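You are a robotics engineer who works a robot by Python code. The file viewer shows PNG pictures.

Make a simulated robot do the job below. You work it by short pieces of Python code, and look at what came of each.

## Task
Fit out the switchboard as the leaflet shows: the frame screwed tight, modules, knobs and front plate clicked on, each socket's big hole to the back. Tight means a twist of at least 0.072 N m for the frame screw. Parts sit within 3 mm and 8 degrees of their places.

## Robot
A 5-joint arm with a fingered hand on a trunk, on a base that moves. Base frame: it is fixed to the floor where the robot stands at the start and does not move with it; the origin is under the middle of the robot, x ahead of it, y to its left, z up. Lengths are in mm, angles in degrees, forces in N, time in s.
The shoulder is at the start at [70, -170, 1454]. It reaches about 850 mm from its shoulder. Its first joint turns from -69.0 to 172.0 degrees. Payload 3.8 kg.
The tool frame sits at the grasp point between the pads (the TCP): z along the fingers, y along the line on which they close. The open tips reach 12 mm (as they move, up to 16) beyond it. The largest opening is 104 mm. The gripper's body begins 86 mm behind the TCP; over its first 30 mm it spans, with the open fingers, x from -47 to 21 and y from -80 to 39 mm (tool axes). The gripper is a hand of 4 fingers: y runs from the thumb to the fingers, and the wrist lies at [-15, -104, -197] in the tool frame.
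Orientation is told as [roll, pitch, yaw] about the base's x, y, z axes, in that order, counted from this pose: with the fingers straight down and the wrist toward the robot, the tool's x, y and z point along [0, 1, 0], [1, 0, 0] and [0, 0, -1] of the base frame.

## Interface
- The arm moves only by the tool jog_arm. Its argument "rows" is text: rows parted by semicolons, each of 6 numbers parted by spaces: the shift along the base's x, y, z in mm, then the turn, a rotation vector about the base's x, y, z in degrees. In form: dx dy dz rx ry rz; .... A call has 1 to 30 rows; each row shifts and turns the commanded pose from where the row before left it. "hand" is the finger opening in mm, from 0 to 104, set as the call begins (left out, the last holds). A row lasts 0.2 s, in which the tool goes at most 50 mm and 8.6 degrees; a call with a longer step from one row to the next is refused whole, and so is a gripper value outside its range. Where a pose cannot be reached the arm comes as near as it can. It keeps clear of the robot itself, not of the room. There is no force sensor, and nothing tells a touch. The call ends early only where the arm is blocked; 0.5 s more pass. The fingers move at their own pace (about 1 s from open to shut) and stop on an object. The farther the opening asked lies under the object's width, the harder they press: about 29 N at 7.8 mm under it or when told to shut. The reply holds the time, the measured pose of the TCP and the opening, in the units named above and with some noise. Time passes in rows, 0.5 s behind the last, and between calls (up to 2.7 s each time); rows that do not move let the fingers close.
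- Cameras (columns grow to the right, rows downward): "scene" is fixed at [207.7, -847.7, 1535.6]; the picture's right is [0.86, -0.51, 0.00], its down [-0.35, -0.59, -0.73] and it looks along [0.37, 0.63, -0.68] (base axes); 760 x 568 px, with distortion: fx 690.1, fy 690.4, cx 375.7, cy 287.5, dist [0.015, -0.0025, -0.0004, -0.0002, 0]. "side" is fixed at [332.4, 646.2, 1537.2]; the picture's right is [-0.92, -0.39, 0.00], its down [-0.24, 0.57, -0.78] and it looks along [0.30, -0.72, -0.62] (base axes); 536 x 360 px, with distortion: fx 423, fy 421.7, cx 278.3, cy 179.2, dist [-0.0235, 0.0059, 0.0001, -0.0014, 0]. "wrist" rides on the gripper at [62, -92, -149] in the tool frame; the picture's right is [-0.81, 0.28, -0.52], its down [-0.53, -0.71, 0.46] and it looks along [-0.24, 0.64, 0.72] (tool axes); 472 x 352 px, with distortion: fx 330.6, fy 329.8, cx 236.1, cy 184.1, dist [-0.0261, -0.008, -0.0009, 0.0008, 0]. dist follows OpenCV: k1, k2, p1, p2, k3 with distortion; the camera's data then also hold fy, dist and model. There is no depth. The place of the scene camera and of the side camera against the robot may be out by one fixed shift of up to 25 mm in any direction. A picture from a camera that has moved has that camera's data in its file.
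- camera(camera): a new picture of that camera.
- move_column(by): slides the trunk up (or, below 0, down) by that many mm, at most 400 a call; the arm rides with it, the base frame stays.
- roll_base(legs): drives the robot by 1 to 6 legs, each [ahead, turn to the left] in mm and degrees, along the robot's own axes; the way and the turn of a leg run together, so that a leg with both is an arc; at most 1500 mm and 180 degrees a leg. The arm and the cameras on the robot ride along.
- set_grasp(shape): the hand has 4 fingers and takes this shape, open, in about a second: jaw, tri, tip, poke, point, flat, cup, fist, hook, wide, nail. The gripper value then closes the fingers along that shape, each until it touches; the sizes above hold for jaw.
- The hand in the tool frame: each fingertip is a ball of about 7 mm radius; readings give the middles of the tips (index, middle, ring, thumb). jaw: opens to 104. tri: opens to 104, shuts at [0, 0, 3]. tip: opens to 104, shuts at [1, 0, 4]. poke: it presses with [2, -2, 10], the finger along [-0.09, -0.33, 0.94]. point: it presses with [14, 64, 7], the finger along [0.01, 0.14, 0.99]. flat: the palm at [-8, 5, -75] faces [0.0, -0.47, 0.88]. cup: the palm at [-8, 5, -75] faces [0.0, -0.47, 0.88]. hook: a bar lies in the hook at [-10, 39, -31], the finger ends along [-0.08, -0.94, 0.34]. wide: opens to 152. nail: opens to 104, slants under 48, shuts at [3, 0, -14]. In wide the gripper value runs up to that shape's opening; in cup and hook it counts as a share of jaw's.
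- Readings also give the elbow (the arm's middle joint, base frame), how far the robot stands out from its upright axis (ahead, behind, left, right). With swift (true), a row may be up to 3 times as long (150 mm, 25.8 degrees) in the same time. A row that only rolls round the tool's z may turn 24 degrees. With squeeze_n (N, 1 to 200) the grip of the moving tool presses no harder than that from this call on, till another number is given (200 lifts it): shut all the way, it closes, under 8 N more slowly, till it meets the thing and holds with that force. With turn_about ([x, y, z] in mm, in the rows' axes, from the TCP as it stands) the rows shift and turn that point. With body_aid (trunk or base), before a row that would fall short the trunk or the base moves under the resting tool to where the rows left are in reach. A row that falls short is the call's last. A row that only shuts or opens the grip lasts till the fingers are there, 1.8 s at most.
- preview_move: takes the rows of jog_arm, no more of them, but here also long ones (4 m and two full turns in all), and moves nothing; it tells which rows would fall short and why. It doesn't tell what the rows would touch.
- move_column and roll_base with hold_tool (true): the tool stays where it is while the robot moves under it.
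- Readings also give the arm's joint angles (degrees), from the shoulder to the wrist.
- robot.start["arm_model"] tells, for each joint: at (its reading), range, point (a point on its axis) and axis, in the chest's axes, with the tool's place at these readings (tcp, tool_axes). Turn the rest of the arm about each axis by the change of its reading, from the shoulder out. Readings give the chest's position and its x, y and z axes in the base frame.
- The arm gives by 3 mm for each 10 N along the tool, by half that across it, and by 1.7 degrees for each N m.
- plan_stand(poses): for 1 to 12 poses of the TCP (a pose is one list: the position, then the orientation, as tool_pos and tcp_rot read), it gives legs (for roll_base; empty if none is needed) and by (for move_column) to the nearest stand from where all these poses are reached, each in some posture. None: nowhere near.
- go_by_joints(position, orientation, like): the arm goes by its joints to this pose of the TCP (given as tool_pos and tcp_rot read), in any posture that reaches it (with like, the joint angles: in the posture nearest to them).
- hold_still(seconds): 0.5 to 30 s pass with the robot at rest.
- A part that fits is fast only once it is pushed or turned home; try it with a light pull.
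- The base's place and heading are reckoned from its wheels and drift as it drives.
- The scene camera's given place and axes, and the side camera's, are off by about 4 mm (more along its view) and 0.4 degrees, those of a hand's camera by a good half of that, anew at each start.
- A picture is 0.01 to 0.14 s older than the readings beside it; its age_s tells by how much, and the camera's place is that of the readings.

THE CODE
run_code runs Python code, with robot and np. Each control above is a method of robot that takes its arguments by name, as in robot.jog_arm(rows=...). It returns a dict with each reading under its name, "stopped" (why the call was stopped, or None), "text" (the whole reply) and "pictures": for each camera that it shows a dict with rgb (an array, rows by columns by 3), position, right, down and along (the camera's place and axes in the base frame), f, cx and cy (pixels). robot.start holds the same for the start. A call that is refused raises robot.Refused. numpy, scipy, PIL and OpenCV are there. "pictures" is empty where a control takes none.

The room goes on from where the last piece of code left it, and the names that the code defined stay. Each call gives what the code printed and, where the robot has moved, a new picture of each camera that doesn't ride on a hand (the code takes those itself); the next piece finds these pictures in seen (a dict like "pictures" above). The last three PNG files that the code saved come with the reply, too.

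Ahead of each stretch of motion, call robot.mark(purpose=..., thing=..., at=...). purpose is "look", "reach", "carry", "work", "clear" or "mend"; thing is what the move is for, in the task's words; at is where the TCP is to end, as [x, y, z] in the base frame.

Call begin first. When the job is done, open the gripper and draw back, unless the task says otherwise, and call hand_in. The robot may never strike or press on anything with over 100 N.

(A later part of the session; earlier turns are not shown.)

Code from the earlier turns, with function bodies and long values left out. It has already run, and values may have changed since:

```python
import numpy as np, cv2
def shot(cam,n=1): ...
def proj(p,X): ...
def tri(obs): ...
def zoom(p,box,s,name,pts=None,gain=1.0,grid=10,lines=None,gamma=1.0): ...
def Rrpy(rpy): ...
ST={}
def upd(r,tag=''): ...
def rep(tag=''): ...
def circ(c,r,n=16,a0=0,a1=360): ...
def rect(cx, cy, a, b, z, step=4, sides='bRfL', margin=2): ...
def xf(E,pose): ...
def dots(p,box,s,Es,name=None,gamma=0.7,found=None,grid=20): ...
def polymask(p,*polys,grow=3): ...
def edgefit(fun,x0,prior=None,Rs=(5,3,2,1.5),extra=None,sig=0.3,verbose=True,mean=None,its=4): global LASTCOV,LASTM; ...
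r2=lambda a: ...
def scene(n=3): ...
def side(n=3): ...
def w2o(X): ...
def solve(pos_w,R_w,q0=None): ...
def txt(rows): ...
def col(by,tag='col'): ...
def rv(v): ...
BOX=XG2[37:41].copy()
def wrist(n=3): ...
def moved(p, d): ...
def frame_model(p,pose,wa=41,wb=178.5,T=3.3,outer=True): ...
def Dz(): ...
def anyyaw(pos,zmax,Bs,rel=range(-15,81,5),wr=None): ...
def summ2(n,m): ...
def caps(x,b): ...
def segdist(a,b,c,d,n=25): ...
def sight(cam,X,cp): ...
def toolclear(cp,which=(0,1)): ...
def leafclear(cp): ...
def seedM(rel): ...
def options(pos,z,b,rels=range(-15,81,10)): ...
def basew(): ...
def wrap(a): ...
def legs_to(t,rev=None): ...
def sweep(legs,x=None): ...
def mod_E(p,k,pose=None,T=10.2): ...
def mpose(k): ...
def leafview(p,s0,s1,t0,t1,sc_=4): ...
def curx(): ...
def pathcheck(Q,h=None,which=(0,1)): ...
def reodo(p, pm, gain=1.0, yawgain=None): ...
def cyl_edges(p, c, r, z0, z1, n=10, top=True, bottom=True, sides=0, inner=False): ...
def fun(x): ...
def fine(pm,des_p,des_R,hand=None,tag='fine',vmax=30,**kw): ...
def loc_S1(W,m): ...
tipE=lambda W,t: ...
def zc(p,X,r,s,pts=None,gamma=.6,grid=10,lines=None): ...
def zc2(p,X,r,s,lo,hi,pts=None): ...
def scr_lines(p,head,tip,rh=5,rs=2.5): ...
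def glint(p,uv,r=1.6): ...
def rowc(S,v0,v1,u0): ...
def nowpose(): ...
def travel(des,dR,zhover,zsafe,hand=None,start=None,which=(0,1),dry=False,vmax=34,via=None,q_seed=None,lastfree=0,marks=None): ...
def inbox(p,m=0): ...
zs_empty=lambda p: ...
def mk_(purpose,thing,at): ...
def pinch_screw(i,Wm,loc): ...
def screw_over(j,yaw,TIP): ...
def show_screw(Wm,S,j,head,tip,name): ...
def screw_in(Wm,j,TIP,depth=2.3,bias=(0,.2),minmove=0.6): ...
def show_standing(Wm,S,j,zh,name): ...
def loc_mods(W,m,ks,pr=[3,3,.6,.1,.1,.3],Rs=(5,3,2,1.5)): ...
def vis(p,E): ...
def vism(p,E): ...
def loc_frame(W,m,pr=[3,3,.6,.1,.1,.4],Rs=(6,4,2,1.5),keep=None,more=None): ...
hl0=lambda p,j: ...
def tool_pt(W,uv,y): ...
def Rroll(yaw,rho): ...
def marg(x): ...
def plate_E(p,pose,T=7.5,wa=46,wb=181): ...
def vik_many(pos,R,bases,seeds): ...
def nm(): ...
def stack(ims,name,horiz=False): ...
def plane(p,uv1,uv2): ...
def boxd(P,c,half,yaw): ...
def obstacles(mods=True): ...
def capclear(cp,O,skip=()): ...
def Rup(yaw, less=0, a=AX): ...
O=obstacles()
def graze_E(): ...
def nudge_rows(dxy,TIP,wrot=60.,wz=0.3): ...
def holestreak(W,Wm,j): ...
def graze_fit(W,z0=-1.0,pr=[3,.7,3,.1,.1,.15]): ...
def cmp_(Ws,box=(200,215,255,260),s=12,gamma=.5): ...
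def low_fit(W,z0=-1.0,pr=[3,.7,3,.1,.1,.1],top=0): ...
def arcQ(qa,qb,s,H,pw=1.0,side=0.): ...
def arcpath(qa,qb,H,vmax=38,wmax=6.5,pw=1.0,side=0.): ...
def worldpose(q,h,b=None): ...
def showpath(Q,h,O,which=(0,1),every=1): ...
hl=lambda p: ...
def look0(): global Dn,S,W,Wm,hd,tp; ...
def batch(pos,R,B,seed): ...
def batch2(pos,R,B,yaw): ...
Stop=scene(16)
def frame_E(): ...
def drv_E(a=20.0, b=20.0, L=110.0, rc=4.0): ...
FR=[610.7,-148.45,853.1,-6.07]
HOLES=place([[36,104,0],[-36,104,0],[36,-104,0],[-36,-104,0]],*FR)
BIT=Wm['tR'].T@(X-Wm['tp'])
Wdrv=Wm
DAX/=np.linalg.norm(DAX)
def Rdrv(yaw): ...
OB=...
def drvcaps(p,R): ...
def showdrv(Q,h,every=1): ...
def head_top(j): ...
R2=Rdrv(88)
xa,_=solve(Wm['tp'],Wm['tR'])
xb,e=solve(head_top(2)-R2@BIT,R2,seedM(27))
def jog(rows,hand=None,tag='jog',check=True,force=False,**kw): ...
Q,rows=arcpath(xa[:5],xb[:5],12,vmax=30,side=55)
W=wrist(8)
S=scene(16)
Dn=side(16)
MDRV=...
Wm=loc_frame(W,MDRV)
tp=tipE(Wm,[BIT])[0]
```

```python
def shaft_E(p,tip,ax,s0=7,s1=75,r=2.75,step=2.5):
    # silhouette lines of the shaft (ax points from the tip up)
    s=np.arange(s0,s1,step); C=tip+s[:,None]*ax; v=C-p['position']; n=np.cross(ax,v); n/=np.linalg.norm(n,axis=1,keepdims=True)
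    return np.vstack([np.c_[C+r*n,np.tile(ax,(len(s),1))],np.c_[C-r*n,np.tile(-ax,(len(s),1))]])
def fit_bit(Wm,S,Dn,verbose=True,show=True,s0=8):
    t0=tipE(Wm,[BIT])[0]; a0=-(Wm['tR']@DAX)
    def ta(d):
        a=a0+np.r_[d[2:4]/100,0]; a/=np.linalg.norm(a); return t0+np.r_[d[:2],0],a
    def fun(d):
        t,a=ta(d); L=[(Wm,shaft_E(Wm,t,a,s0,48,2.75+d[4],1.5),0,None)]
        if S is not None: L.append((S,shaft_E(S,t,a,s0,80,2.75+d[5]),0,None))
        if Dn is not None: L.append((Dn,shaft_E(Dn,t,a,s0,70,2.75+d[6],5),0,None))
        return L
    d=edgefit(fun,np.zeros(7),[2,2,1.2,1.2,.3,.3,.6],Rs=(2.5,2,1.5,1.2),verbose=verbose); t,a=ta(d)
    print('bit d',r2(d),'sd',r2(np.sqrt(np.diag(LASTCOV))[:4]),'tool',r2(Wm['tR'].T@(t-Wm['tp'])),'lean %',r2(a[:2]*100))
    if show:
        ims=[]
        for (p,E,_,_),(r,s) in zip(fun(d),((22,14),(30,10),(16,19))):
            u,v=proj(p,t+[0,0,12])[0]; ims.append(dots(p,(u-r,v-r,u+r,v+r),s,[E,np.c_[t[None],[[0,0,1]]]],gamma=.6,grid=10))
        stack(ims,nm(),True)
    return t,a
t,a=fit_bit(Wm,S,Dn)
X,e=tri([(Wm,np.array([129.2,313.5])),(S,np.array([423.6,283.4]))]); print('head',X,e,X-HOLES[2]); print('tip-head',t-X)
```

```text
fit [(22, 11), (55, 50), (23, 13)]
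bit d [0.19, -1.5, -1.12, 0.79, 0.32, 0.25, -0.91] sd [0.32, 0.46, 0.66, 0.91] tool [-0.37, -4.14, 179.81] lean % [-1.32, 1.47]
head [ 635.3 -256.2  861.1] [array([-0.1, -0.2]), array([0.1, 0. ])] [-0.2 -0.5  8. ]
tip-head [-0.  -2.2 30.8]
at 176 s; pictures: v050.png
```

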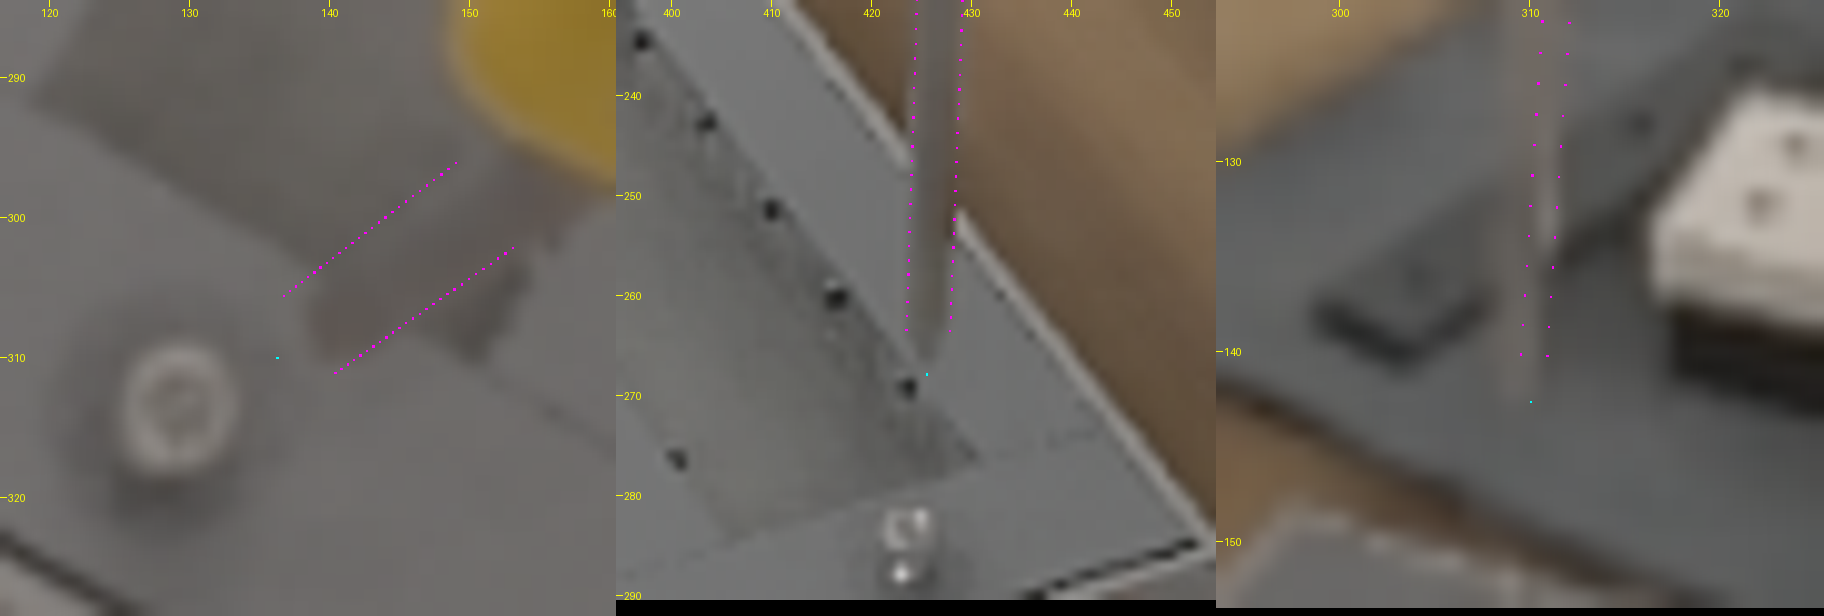

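```python
g=np.asarray(S['rgb']); print('S cols 421..430 rows 256..269'); print(np.round(g[256:270,421:431,2]).astype(int))
g=np.asarray(Dn['rgb']); print('D cols 306..313 rows 136..145'); print(np.round(g[136:146,306:314,0]).astype(int))
g=np.asarray(Wm['rgb']); print('W cols 135..147 rows 301..312'); print(np.round(g[301:313,135:148,1]).astype(int))
B_,e=tri([(Wm,np.array([141.2,307.3])),(S,np.array([425.6,263.3])),(Dn,np.array([309.4,140.3]))]); print(B_,e,Wm['tR'].T@(B_-Wm['tp']),B_-X)
B0,e=tri([(Wdrv,np.array([139.7,306.7])),(S,np.array([651.7,383.8])),(Dn,np.array([311.1,85.6]))]); print(B0,e,Wdrv['tR'].T@(B0-Wdrv['tp']))
```

```text
S cols 421..430 rows 256..269
[[66 65 66 52 44 37 36 49 59 50]
 [65 65 66 52 44 37 35 52 66 61]
 [65 65 66 53 44 39 36 55 65 64]
 [65 66 66 53 44 38 37 56 64 65]
 [65 66 66 51 43 37 37 56 66 65]
 [66 64 64 50 42 38 38 55 65 64]
 [68 65 64 51 42 38 39 57 64 64]
 [62 66 65 51 45 41 44 60 65 65]
 [42 62 66 51 45 45 51 64 65 65]
 [46 50 66 60 45 46 57 65 65 65]
 [50 44 57 66 47 47 59 64 65 65]
 [49 49 53 60 60 58 65 64 65 65]
 [49 54 63 52 64 65 65 64 66 64]
 [42 48 28 10 60 66 64 64 65 65]]
D cols 306..313 rows 136..145
[[38 37 44 52 49 33 26 29]
 [38 31 36 52 52 36 31 32]
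 [24 21 36 54 54 35 33 33]
 [20 33 48 57 55 37 35 35]
 [40 44 50 56 56 38 37 36]
 [46 45 48 56 54 40 41 40]
 [46 46 47 55 52 44 44 44]
 [46 45 45 49 47 46 47 46]
 [46 46 46 47 47 48 48 48]
 [47 47 46 47 46 47 49 49]]
W cols 135..147 rows 301..312
[[48 46 45 45 46 46 46 47 48 49 49 47 46]
 [59 54 46 44 46 46 45 47 49 48 47 46 44]
 [62 60 55 48 46 44 46 47 48 47 45 44 44]
 [60 60 59 57 51 46 46 45 46 46 44 44 44]
 [60 60 61 59 54 46 44 44 44 46 45 44 44]
 [59 60 60 55 48 44 43 43 43 45 46 46 46]
 [58 60 60 55 45 42 43 43 43 44 46 47 45]
 [57 58 60 56 46 42 43 43 43 44 49 48 44]
 [55 56 58 57 49 43 44 44 45 50 56 56 52]
 [52 52 55 58 52 48 50 50 54 57 58 58 58]
 [53 53 55 58 58 58 59 58 58 58 57 58 58]
 [53 53 55 56 58 59 59 58 57 57 58 59 59]]
[ 636.7 -256.7  899.5] [array([-0.5,  0.2]), array([ 0.4, -0.6]), array([0.1, 0.2])] [ -1.6  -2.4 172.2] [ 1.4 -0.5 38.4]
[ 741.6 -566.6  899.7] [array([-0.2, -0.1]), array([0.1, 0. ]), array([-0., -0.])] [ -0.2  -2.2 172.1]
at 176 s; pictures: none, as the robot has not moved
```

```python
BIT=np.array([-1.8,-2.4,179.2]); DAX=np.array([-.03,0,1.]); DAX/=np.linalg.norm(DAX)
HEAD={2:np.array([635.3,-256.2,861.3])}
rows,dq,dt=nudge_rows([-1.25,0.4],BIT,wz=2); jog(rows)
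col(-28-dt[2]); rep('near')
def look_bit(j,n=1,r=(16,14,9)):
    global W,S,Dn,Wm,tp
    W=wrist(6); S=scene(16); Dn=side(16); Wm=loc_frame(W,MDRV); tp=tipE(Wm,[BIT])[0]; H=HEAD[j]; print('tip-head',r2(tp-H),'travel',ST['trunk travel left (down, up)'],'gap',ST['finger_gap'])
    a=-(Wm['tR']@DAX); L=lambda p:[proj(p,circ(H,4.6,24)[:,:3]),proj(p,circ(tp+7*a,2.9,24)[:,:3]),proj(p,np.array([tp,tp+25*a]))]
    ims=[]
    for p,rr,s in zip((Wm,S,Dn),r,(320//r[0]//2*2//2,320//r[1]//2*2//2,320//r[2]//2*2//2)):
        ims+=[zc(p,H+[0,0,4],rr,s,None,gamma=.6,grid=5),zc(p,H+[0,0,4],rr,s,None,lines=L(p),gamma=.6,grid=5)]
    stack(ims,nm(),True)
look_bit(2)
```

```text
near t 177.8 tcp [636.3, -245.8, 1044.1] [1.1, 0.1, 88.5] gap 29.2 q [-53.7 100.   91.   16.   78.7] h 1456.0 base [  41.1 -365.6   61.5] model err [ 1.6 -1.5  0.7] [0.12, -0.08, -0.13] 
fit [(154, 140), (181, 181), (0, 0)]
[-0.39, -0.98, 0.77, -0.07, 0.04, -0.02] tcp [ 638.2 -252.6 1044.2] [ 1.2  0.3 88.1]
tip-head [0.77, 0.28, 3.71] travel [-909.0, 31.0] gap 29.2
at 178 s; pictures: scene, side, v051.png
```

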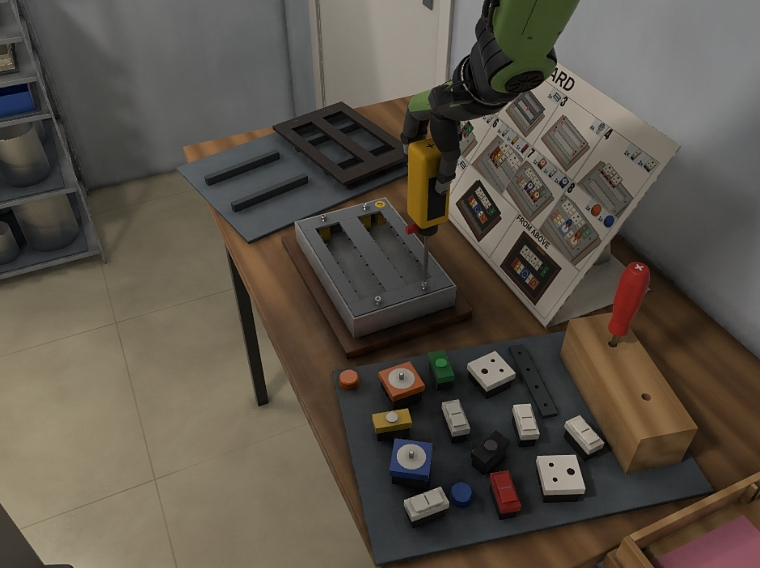

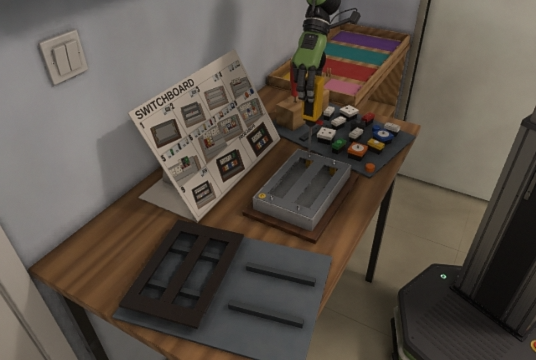

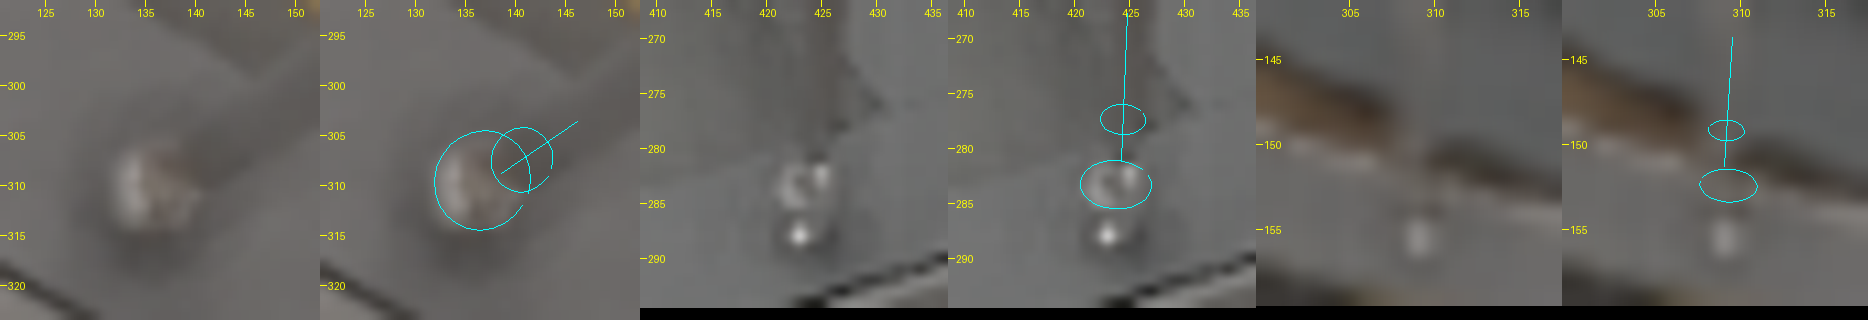

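```python
robot.mark(**mk_('work','frame screw',Wm['tp']-[0,0,10]))
def flagview(ps,names=None):
    return [zoom(p,(125,245,185,325),4,None,gamma=.6,grid=10) for p in ps]
col(-8.5); rep('press')
Ws=[shot('wrist',1) for i in range(4)]; print([w['r'].get('clock') for w in Ws])
look_bit(2)
stack(flagview(Ws+[W])+[zc(S,tp+[0,0,100],25,6,None,gamma=.7)],nm(),True)
```

```text
press t 178.7 tcp [636.7, -244.8, 1038.5] [1.1, 0.2, 88.6] gap 29.7 q [-53.7 100.5  90.9  16.1  79.2] h 1448.1 base [  40.1 -367.9   61.5] model err [ 1.7 -0.   0.8] [0.15, -0.07, -0.03] 
[None, None, None, None]
fit [(155, 138), (179, 179), (0, 0)]
[-0.92, -0.54, -0.34, -0.11, 0.01, -0.03] tcp [ 638.4 -251.1 1037.9] [ 1.2  0.5 88.1]
tip-head [1.19, 1.33, -2.61] travel [-900.0, 40.0] gap 29.7
at 186 s; pictures: scene, side, v052.png, v053.png
```

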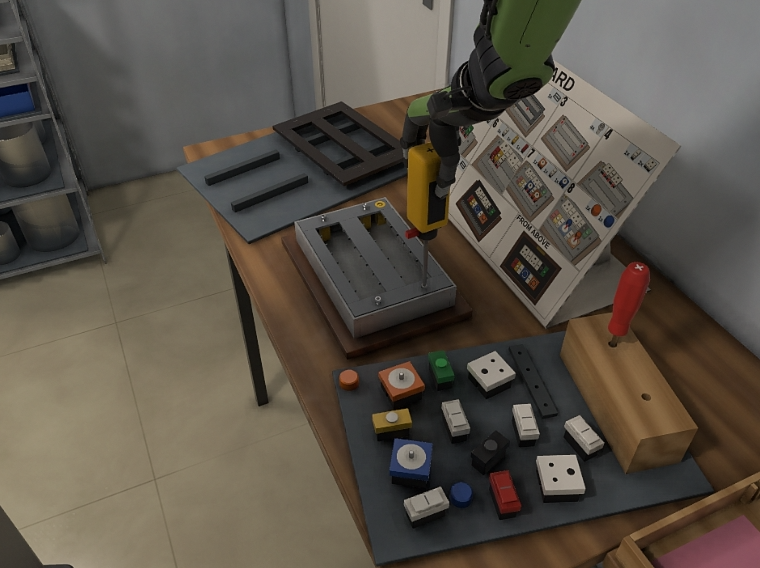

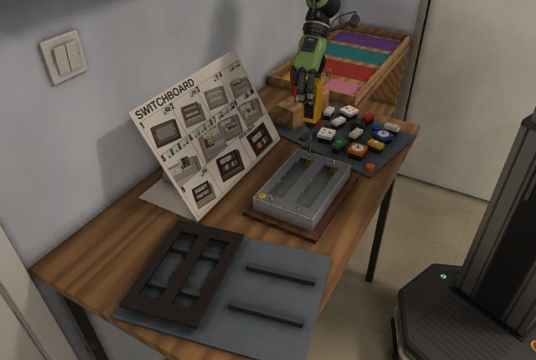

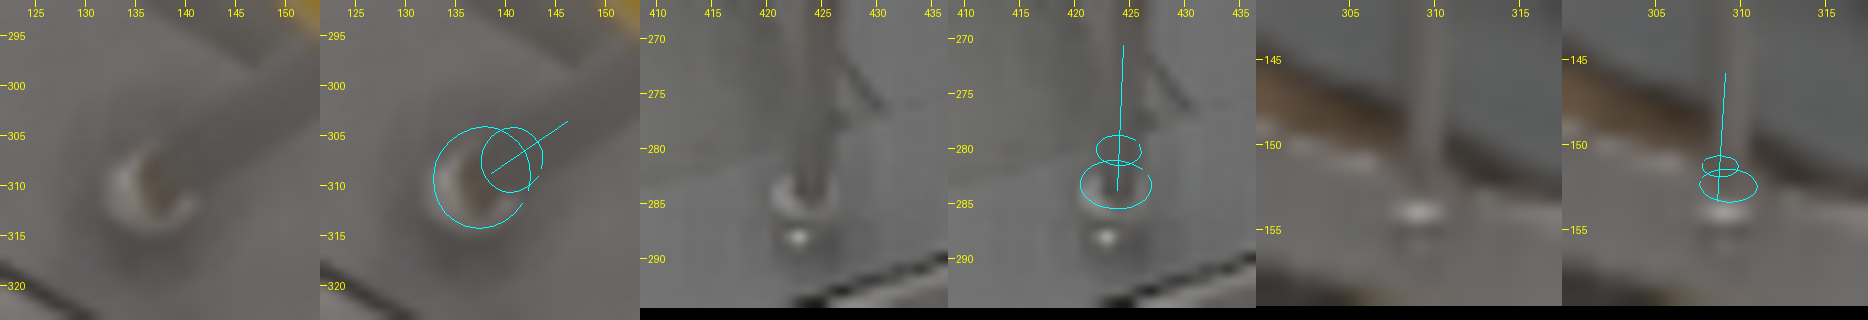

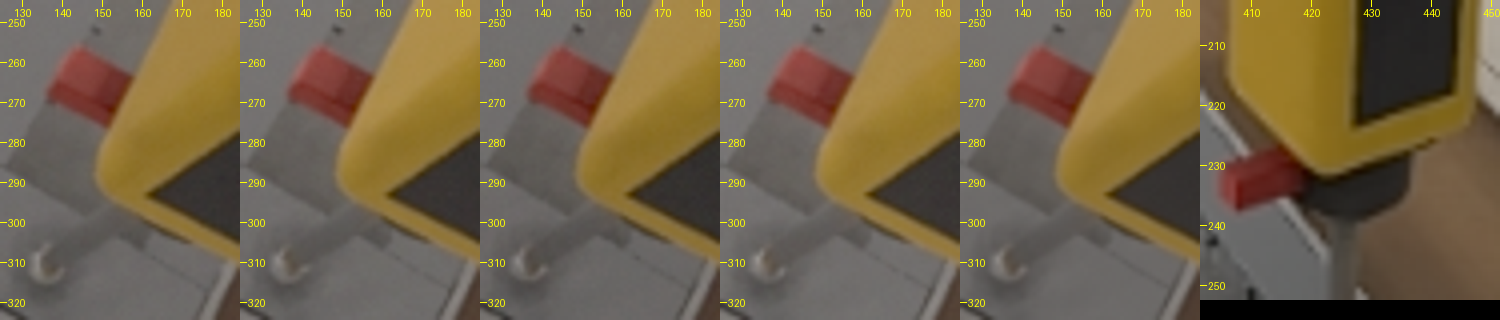

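```python
Sa=S; Sb=scene(8); Wb=wrist(4); Db=side(8)
def hv(S,j,r=9,s=26,lo=30,hi=130): return zc2(S,HOLES[j]+[0,0,5],r,s,lo,hi)
stack([hv(Stop,2),hv(Sa,2),hv(Sb,2),hv(Sb,3)],nm(),True)
g=lambda S:np.round(np.asarray(S['rgb']).mean(2)[280:292,419:429]).astype(int)
print(np.c_[g(Stop),np.zeros(12,int),g(Sb)])
Wm=loc_frame(Wb,MDRV); print(tipE(Wm,[BIT])[0]-HEAD[2])
print(Sb['r'])
```

```text
[[ 52  53  63  62  65  68  68  68  69  69   0  51  51  54  51  48  48  42  48  62  61]
 [ 66  68  65  64  64  63  66  64  68  69   0  59  59  57  52  48  48  44  46  60  60]
 [ 64  63  61  82  88  88 132  71  63  65   0  59  58  55  49  44  43  41  47  59  59]
 [ 64  63  69  89  75  69 110  72  63  66   0  59  56  57  62  40  42  39  45  58  58]
 [ 65  64  77  98  72  58  71  65  59  66   0  59  56  68  72  37  41  36  53  60  57]
 [ 63  64  58 109 123  76  69  63  54  61   0  61  58  62  63  38  39  33  63  61  55]
 [ 60  59  53  49  55  56  57  51  50  57   0  59  57  44  80  73  50  56  69  58  53]
 [ 60  60  51  50  96  62  55  43  50  55   0  58  59  28  40  60  55  56  52  50  52]
 [ 61  62  48  68 167  79  45  36  47  55   0  59  61  51  36  38  40  42  40  45  52]
 [ 59  60  49  46  62  42  39  40  47  54   0  61  60  50  46  47  43  41  38  46  52]
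 [ 60  59  53  51  50  51  47  43  50  53   0  61  60  51  49  50  48  45  41  47  51]
 [ 63  63  61  60  57  55  55  54  58  58   0  63  61  55  53  53  51  49  45  51  53]]
fit [(152, 136), (178, 177), (0, 0)]
[-0.93, -1.05, -0.46, -0.09, 0.01, -0.08] tcp [ 638.2 -251.9 1036.9] [ 1.1  0.4 88.1]
[ 1.   0.6 -3.6]
{'stopped': None, 'text': 'taken', 'taken': ''}
at 187 s; pictures: v054.png
```

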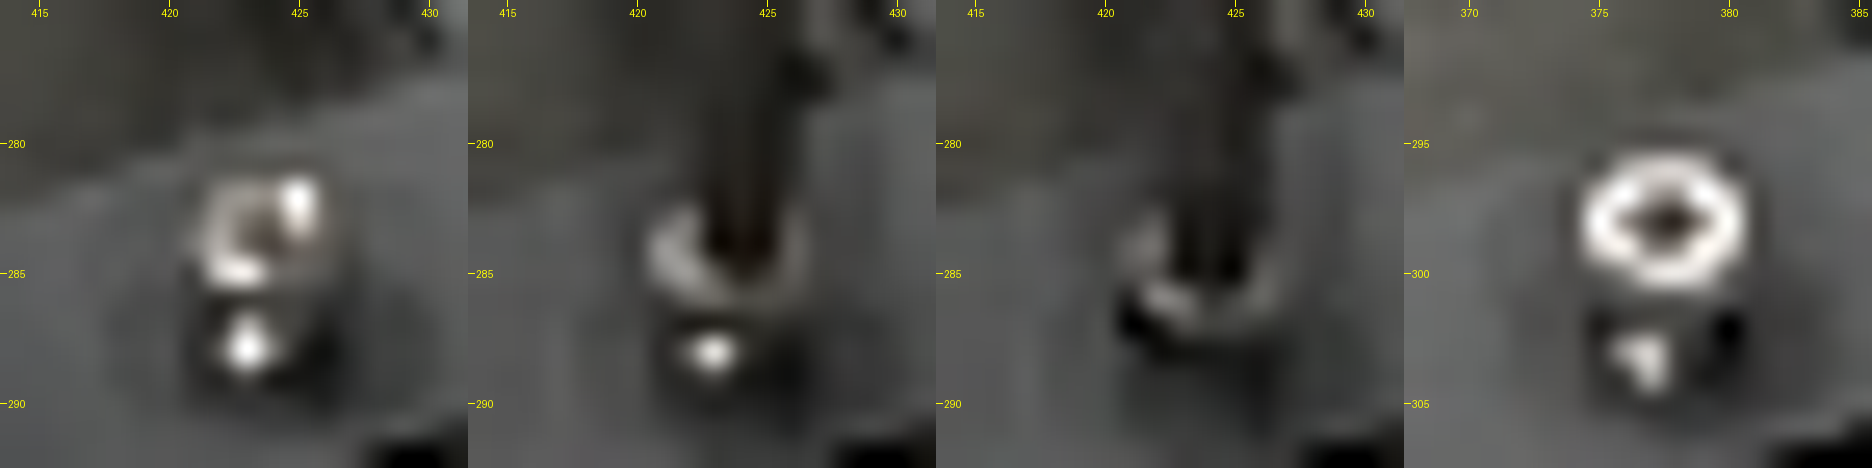

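```python
def depth(j,n=1):
    W=wrist(n); E,pl=frame_model(W,FR,outer=False); k=(E[:,2]==0); E=xf(E[k],FR); pl=pl[k]; k=vism(W,E); E=E[k]; pl=pl[k]
    Eb=vis(W,xf(rect(0,0,160,240,0,3),BOX))
    d=edgefit(lambda d:[(moved(W,d),E,pl,MDRV),(moved(W,d),Eb,1,MDRV)],np.zeros(6),[3,3,3,.1,.1,.4],Rs=(4,2,1.5),verbose=False); Wm=moved(W,d)
    return Wm,tipE(Wm,[BIT])[0]-HEAD[j]
col(-4.0); rep('press')
ims=[]
for i in range(5):
    Wm,e=depth(2); S=scene(2); print(ST['clock'],r2(e),ST['tool_pos'],ST['tcp_rot'],ST['finger_gap']); ims.append(hv(S,2,s=20))
    upd(robot.hold_still(seconds=1.5))
Wm,e=depth(2,3); print(ST['clock'],r2(e),ST['tool_pos'],ST['tcp_rot'],ST['finger_gap'],ST['trunk travel left (down, up)'])
stack(ims,nm(),True); stack(flagview([Ws[0],Wm]),nm(),True)
```

```text
press t 187.4 tcp [634.9, -245.0, 1035.7] [1.0, 0.1, 88.6] gap 29.9 q [-53.6 100.3  90.8  16.1  79.1] h 1444.2 base [  38.7 -367.    61.5] model err [-0.3 -0.9  0.9] [0.1, -0.0, 0.11] 
187.4 [0.94, 1.74, -4.74] [634.9, -245.0, 1035.7] [1.0, 0.1, 88.6] 29.9
189.6 [0.37, 0.92, -6.81] [636.3, -245.1, 1033.5] [1.2, 0.2, 88.9] 30.0
191.1 [0.34, 0.61, -6.75] [636.3, -245.4, 1033.6] [1.2, 0.2, 89.1] 30.0
192.9 [0.16, 0.43, -6.77] [636.2, -245.4, 1033.6] [1.3, 0.3, 89.3] 30.1
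194.4 [0.06, 0.28, -6.66] [636.2, -245.4, 1033.6] [1.2, 0.4, 89.1] 30.3
196.1 [0.17, 0.37, -6.75] [636.3, -245.4, 1033.5] [1.2, 0.4, 89.0] 30.4 [-896.0, 44.0]
at 196 s; pictures: scene, side, v055.png, v056.png
```

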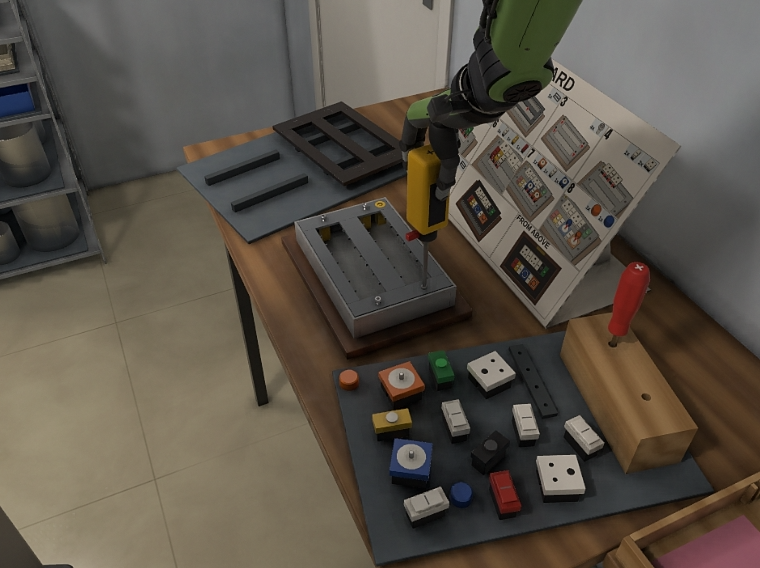

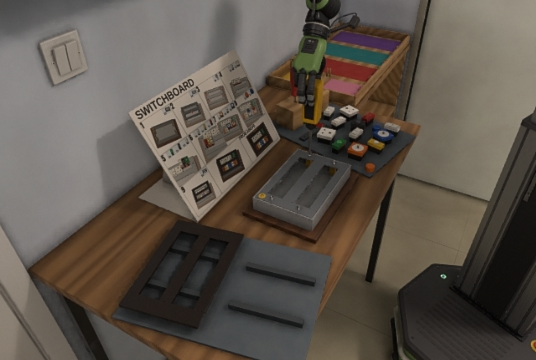

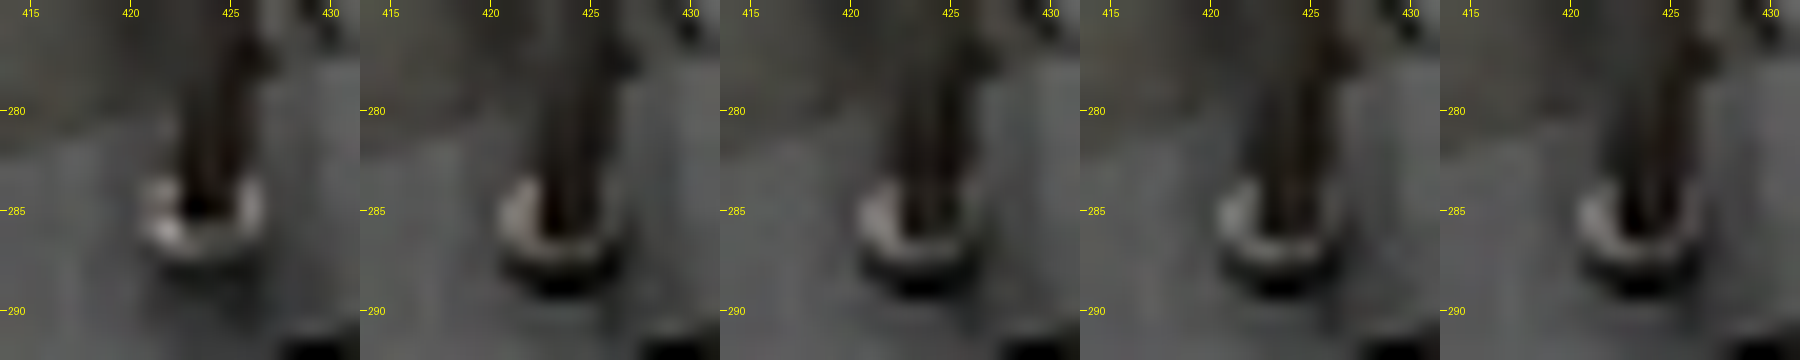

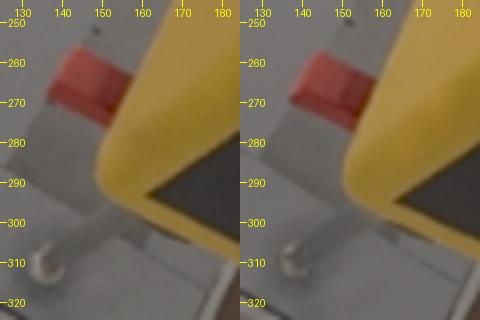

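```python
robot.mark(**mk_('reach','frame screw',head_top(3)-Rdrv(96)@BIT))
col(41); rep('up')
W=wrist(6); S=scene(10); Dn=side(10); Wm=loc_frame(W,MDRV); reodo(W,Wm,yawgain=.5)
tp=tipE(Wm,[BIT])[0]; a=-(Wm['tR']@DAX); L=lambda p:[proj(p,circ(tp+7*a,2.9,24)[:,:3]),proj(p,np.array([tp,tp+25*a]))]
stack([zc(Wm,tp,14,14,None,gamma=.6,grid=5),zc(Wm,tp,14,14,None,lines=L(Wm),gamma=.6,grid=5),zc(S,tp,10,20,None,lines=L(S),gamma=.6,grid=5),zc(Dn,tp,8,24,None,lines=L(Dn),gamma=.6,grid=5),hv(S,2,s=20)],nm(),True)
g=np.asarray(Wm['rgb']); print('W cols 135..147 rows 301..314'); print(np.round(g[301:315,135:148,1]).astype(int)); print(proj(Wm,tp+7*a),proj(S,tp+7*a),proj(Dn,tp+7*a))
X3,e=tri([(Wm,proj(Wm,head_top(3))[0]),(S,np.array([377.6,298.05]))]); print(X3-HOLES[3],e)
stack([zc(Wm,head_top(3),9,30,None,lines=[proj(Wm,circ(head_top(3),4.6,24)[:,:3])],gamma=.6,grid=5),zc(S,head_top(3),9,30,None,lines=[proj(S,circ(head_top(3),4.6,24)[:,:3])],gamma=.6,grid=5)],nm(),True)
```

```text
up t 197.2 tcp [636.4, -245.8, 1071.7] [1.2, 0.2, 88.5] gap 29.7 q [-53.7  99.9  91.1  15.8  78.7] h 1486.4 base [  44.3 -365.4   61.5] model err [-0.6 -1.3 -0.7] [0.02, -0.05, 0.02] 
fit [(175, 147), (180, 180), (0, 0)]
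[-0.36, -0.86, 0.56, -0.08, 0.05, 0.02] tcp [ 639.3 -252.6 1072. ] [ 1.3  0.3 88.1]
W cols 135..147 rows 301..314
[[46 47 48 50 50 50 49 50 52 50 48 48 47]
 [48 46 48 49 50 50 50 51 50 48 48 47 46]
 [58 50 48 48 49 49 48 49 49 48 47 47 47]
 [62 61 56 48 48 47 46 48 48 48 47 48 48]
 [64 64 57 49 47 46 45 46 47 49 49 49 49]
 [65 64 57 48 46 47 46 45 46 47 46 45 45]
 [63 63 58 49 47 46 46 46 45 42 39 38 40]
 [62 62 60 53 50 48 48 50 53 48 40 38 39]
 [63 64 64 62 62 58 57 59 61 60 56 47 40]
 [61 64 63 62 62 61 60 61 61 62 62 61 54]
 [60 64 63 62 62 62 62 61 60 60 61 63 64]
 [58 62 63 62 62 62 62 62 61 62 63 64 64]
 [60 61 62 62 62 63 62 62 64 64 64 64 64]
 [60 60 61 64 64 64 64 64 65 66 64 63 63]]
[[140.7 307.5]] [[425.9 262.2]] [[309.3 140.5]]
[0.1 0.1 7.5] [array([0.1, 0.2]), array([-0.1, -0. ])]
at 197 s; pictures: scene, side, v057.png, v058.png
```

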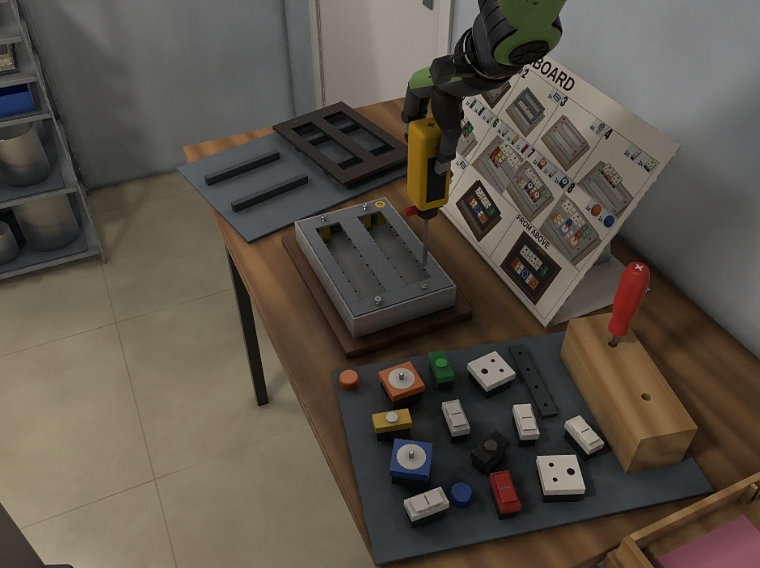

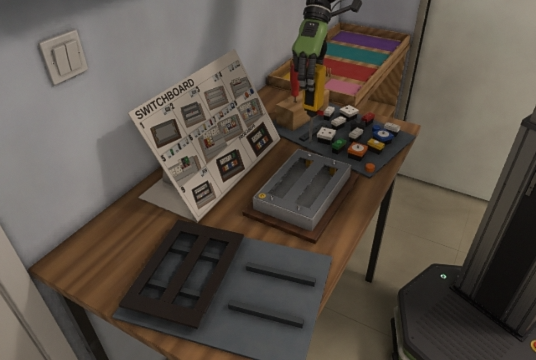

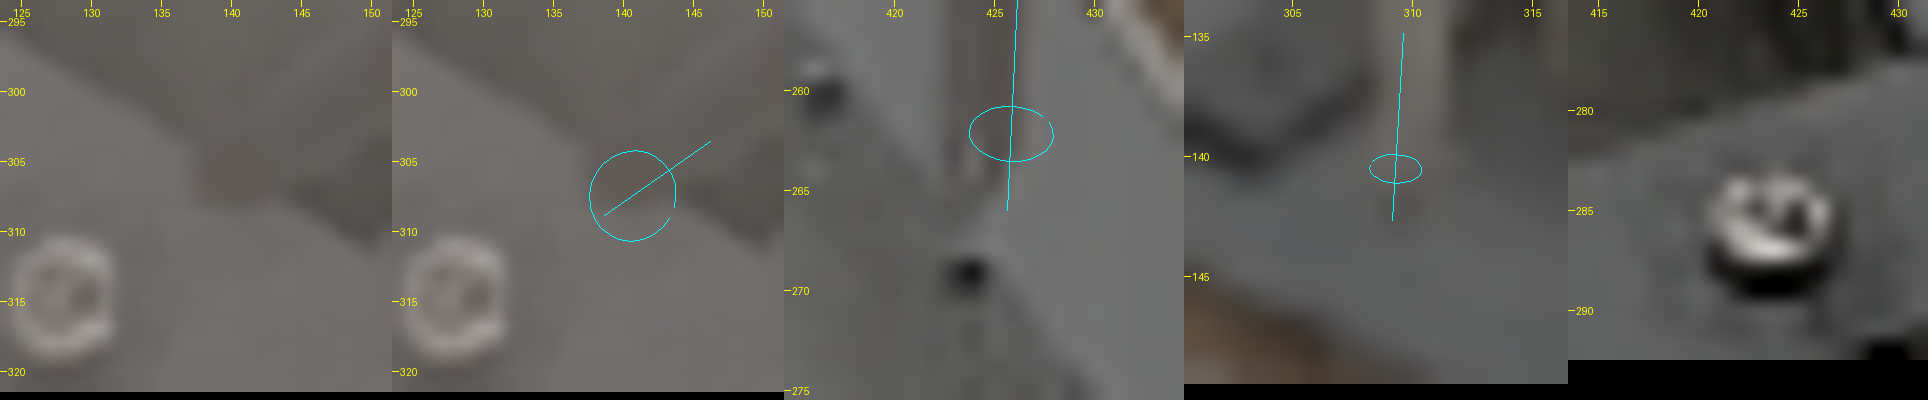

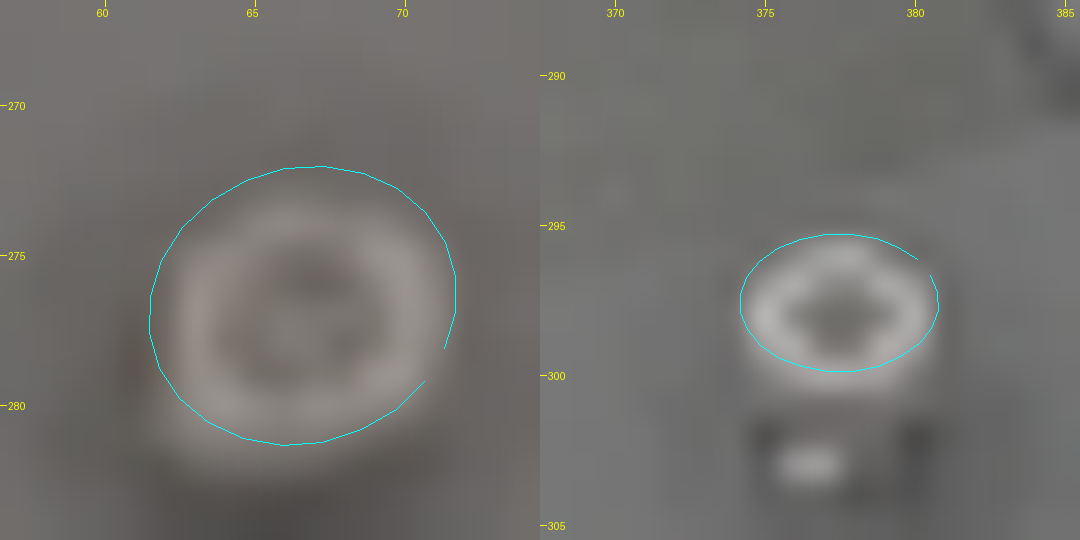

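```python
def setbit(uw,us,ud):
    global BIT
    obs=[(Wm,np.array(uw))]+([(S,np.array(us))] if us else [])+([(Dn,np.array(ud))] if ud else [])
    B_,e=tri(obs); t=Wm['tR'].T@(B_-Wm['tp']); print('shaft end in tool',r2(t),e)
    BIT=np.r_[t[:2]+7*DAX[:2],179.2]; print('BIT',BIT)
setbit([140.3,305.6],[424.4,262.2],[309.9,140.3])
DAX=np.array([-.022,0.005,1.]); DAX/=np.linalg.norm(DAX)
HEAD[3]=HOLES[3]+[.1,-.4,8.1]
def to_screw(j,yaw,H=6,side=0,stop=3.5,dry=False):
    R=Rdrv(yaw); xa,_=solve(Wm['tp'],Wm['tR']); xb,e=solve(HEAD[j]-R@BIT,R,seedM(yaw-basew()[2])); assert e<.3; print('h',xa[5],xb,'mg',marg(xb))
    Q,rows=arcpath(xa[:5],xb[:5],H,vmax=28,side=side); c=min(capclear(drvcaps(*worldpose(q,xa[5])),OB) for q in Q); print(len(rows),c,min(leafclear(drvcaps(*worldpose(q,xa[5]))+caps(np.r_[q,xa[5]],basew())) for q in Q))
    if dry: return showdrv(Q,xa[5])
    assert c[0]>7
    jog(rows); return xb[5]+stop-xa[5]
dh=to_screw(3,96); print(dh); col(dh); rep('near'); look_bit(3)
```

```text
shaft end in tool [0.2, -1.85, 171.1] [array([-0.6,  0.3]), array([ 0.2, -0.5]), array([-0. ,  0.1])]
BIT [ -0.   -1.9 179.2]
h 1485.8546586875755 [ -55.6   99.   102.5    8.7   71.  1468.5] mg 10.384058710619158
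4 (np.float64(16.818791418056048), 'bit', 'screw3') (np.float64(171.11438743464225), 'bit')
-13.81509697182355
near t 199.4 tcp [566.0, -237.9, 1045.1] [1.0, -0.1, 96.4] gap 29.7 q [-55.3  98.9 102.3   8.8  70.9] h 1471.1 base [  42.  -366.3   61.5] model err [0.7 0.6 1.2] [0.13, -0.03, 0.08] 
fit [(8, 8), (113, 113), (0, 0)]
[-0.06, 0.07, -0.04, -0.02, 0.0, 0.02] tcp [ 568.3 -244.7 1044.6] [ 1.   0.1 96. ]
tip-head [1.42, 1.36, 4.19] travel [-924.0, 16.0] gap 29.7
at 199 s; pictures: scene, side, v059.png
```

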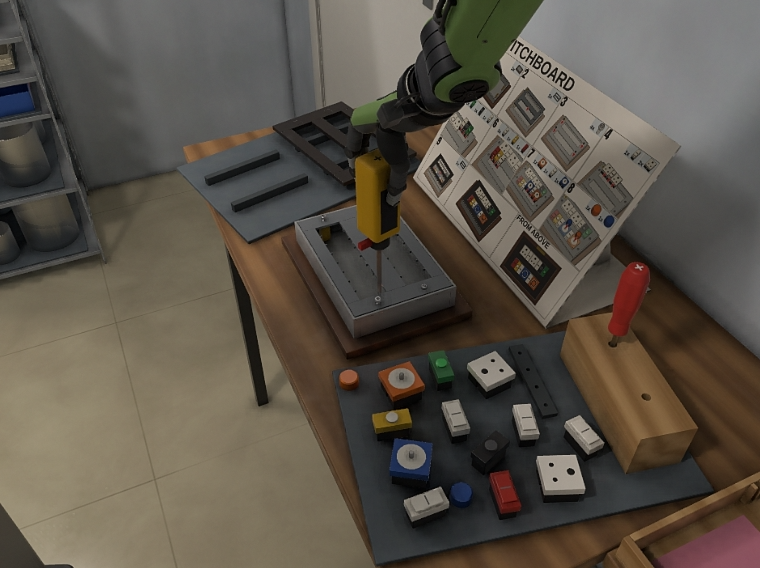

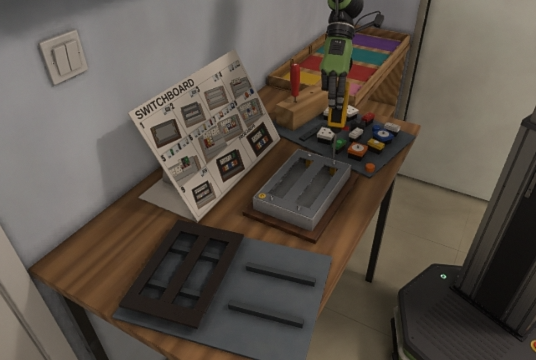

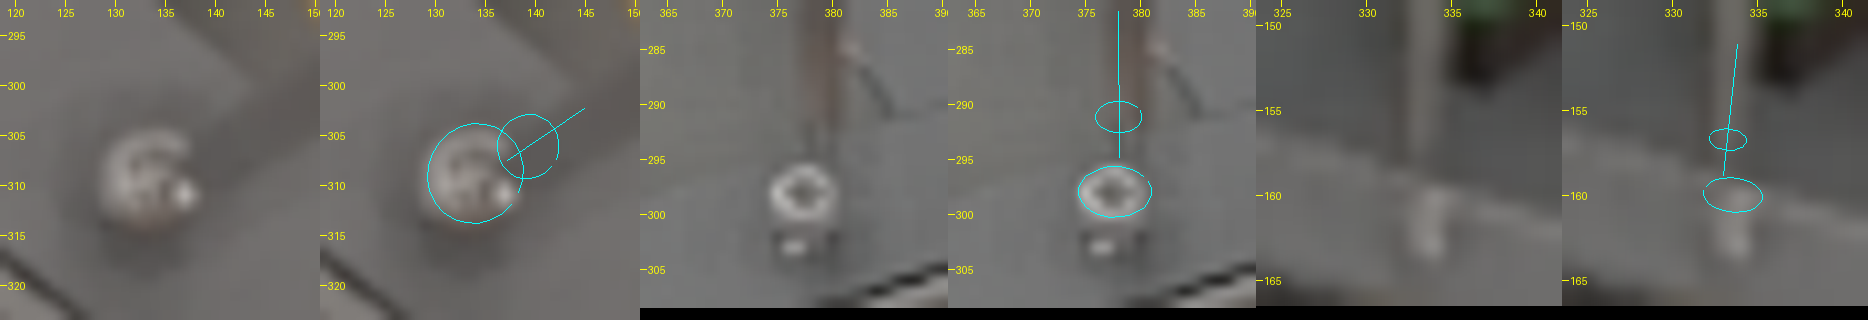

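```python
BIT=np.array([-0.9,-2.4,179.2])
rows,dq,dt=nudge_rows([-1.7,-0.4],BIT,wz=2); jog(rows); look_bit(3,r=(12,10,7))
```

```text
fit [(8, 8), (113, 113), (0, 0)]
[-0.19, 0.3, 0.27, 0.04, -0.0, 0.03] tcp [ 567.8 -244.8 1044.6] [ 1.1  0.1 96. ]
tip-head [1.7, 0.76, 4.19] travel [-924.0, 16.0] gap 29.8
at 200 s; pictures: scene, side, v060.png
```

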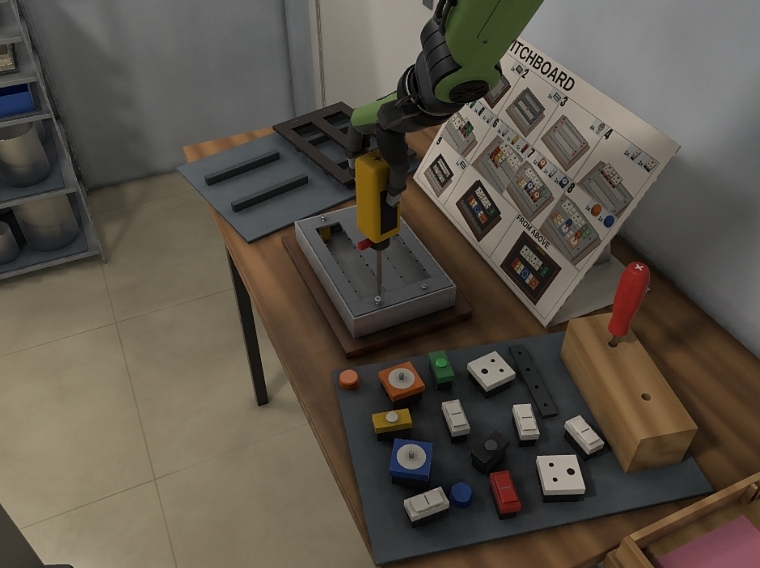

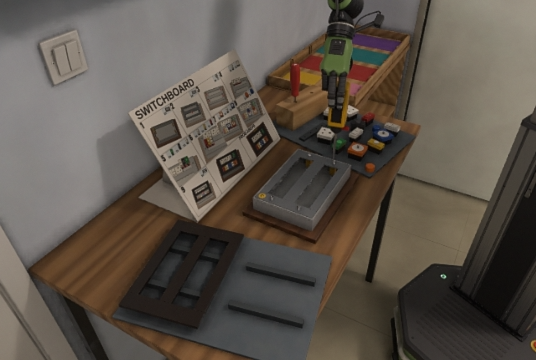

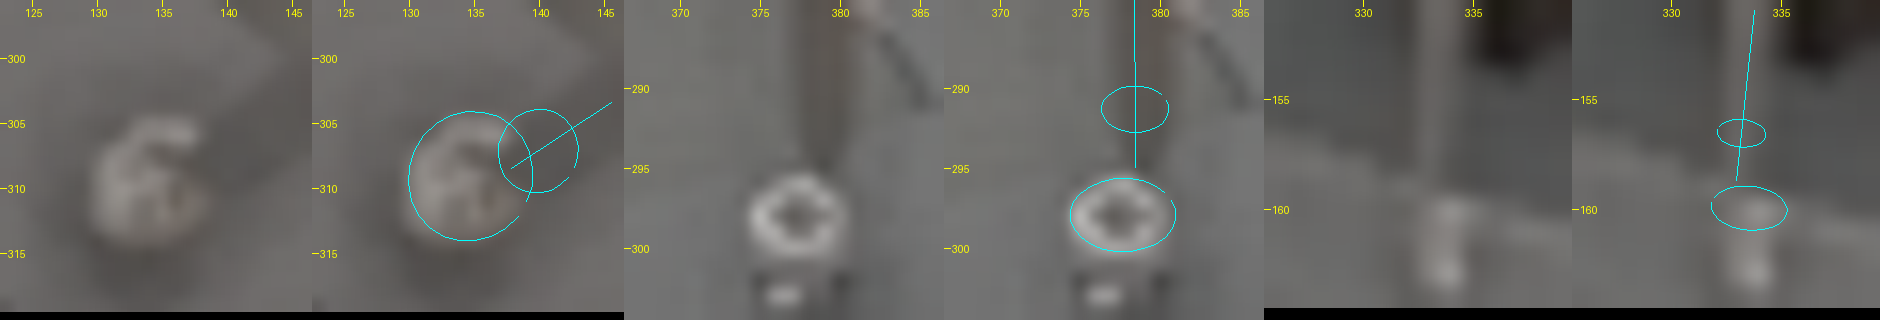

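```python
rows,dq,dt=nudge_rows([-1.6,-0.35],BIT,wz=2); print(rows,dq); jog(rows); look_bit(3,r=(12,10,7))
```

```text
[[-1.1 -0.1 -0.1 -0.1  0.2  0.1]] [-0.1  0.1  0.1  0.1  0.1]
fit [(7, 7), (112, 112), (0, 0)]
[0.99, 0.67, -0.26, -0.04, -0.02, 0.02] tcp [ 567.1 -245.7 1045.3] [ 1.4  0.5 96. ]
tip-head [-0.1, -1.46, 4.98] travel [-924.0, 16.0] gap 29.8
at 200 s; pictures: scene, side, v061.png
```

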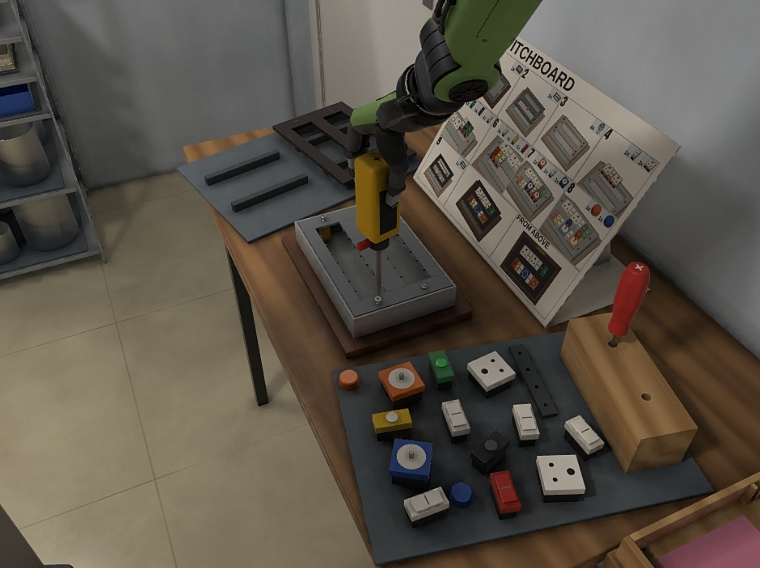

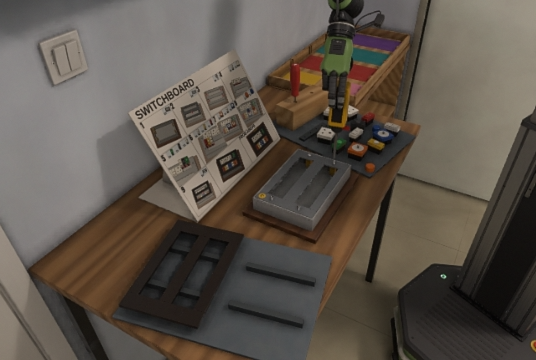

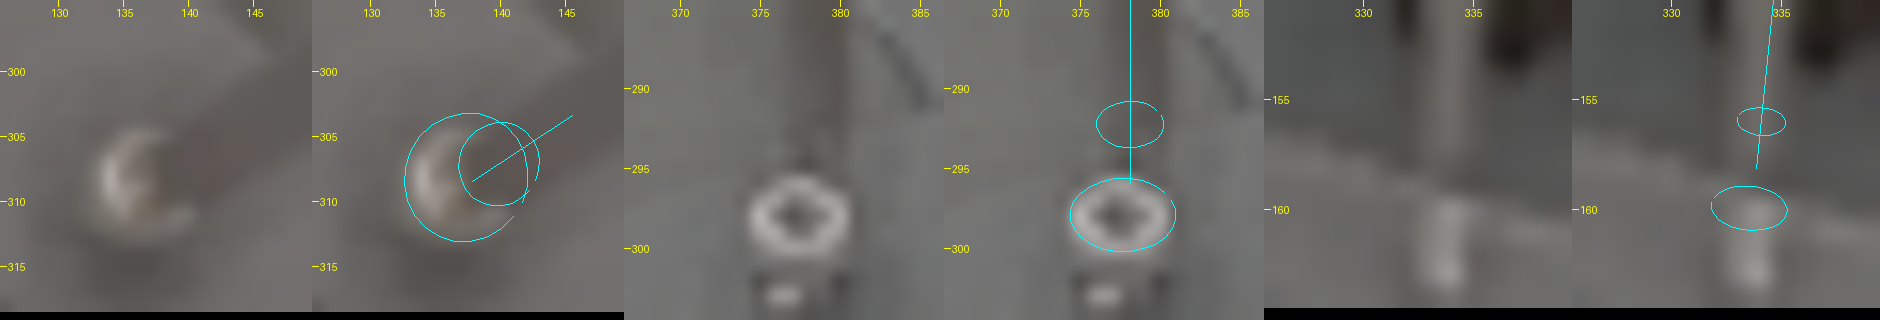

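```python
rows,dq,dt=nudge_rows([-0.3,0.7],BIT,wz=2); print(r2(rows),r2(dq)); jog(rows); look_bit(3,r=(12,10,7))
```

```text
[[-0.37, 0.26, 0.08, 0.14, -0.02, -0.05]] [0.09, -0.17, 0.1, -0.09, -0.11]
fit [(5, 5), (111, 111), (0, 0)]
[0.25, 0.4, -0.1, -0.02, -0.0, 0.0] tcp [ 565.7 -245.2 1045.2] [ 1.4  0.5 96. ]
tip-head [-1.53, -0.95, 4.81] travel [-924.0, 16.0] gap 29.8
at 201 s; pictures: scene, side, v062.png
```

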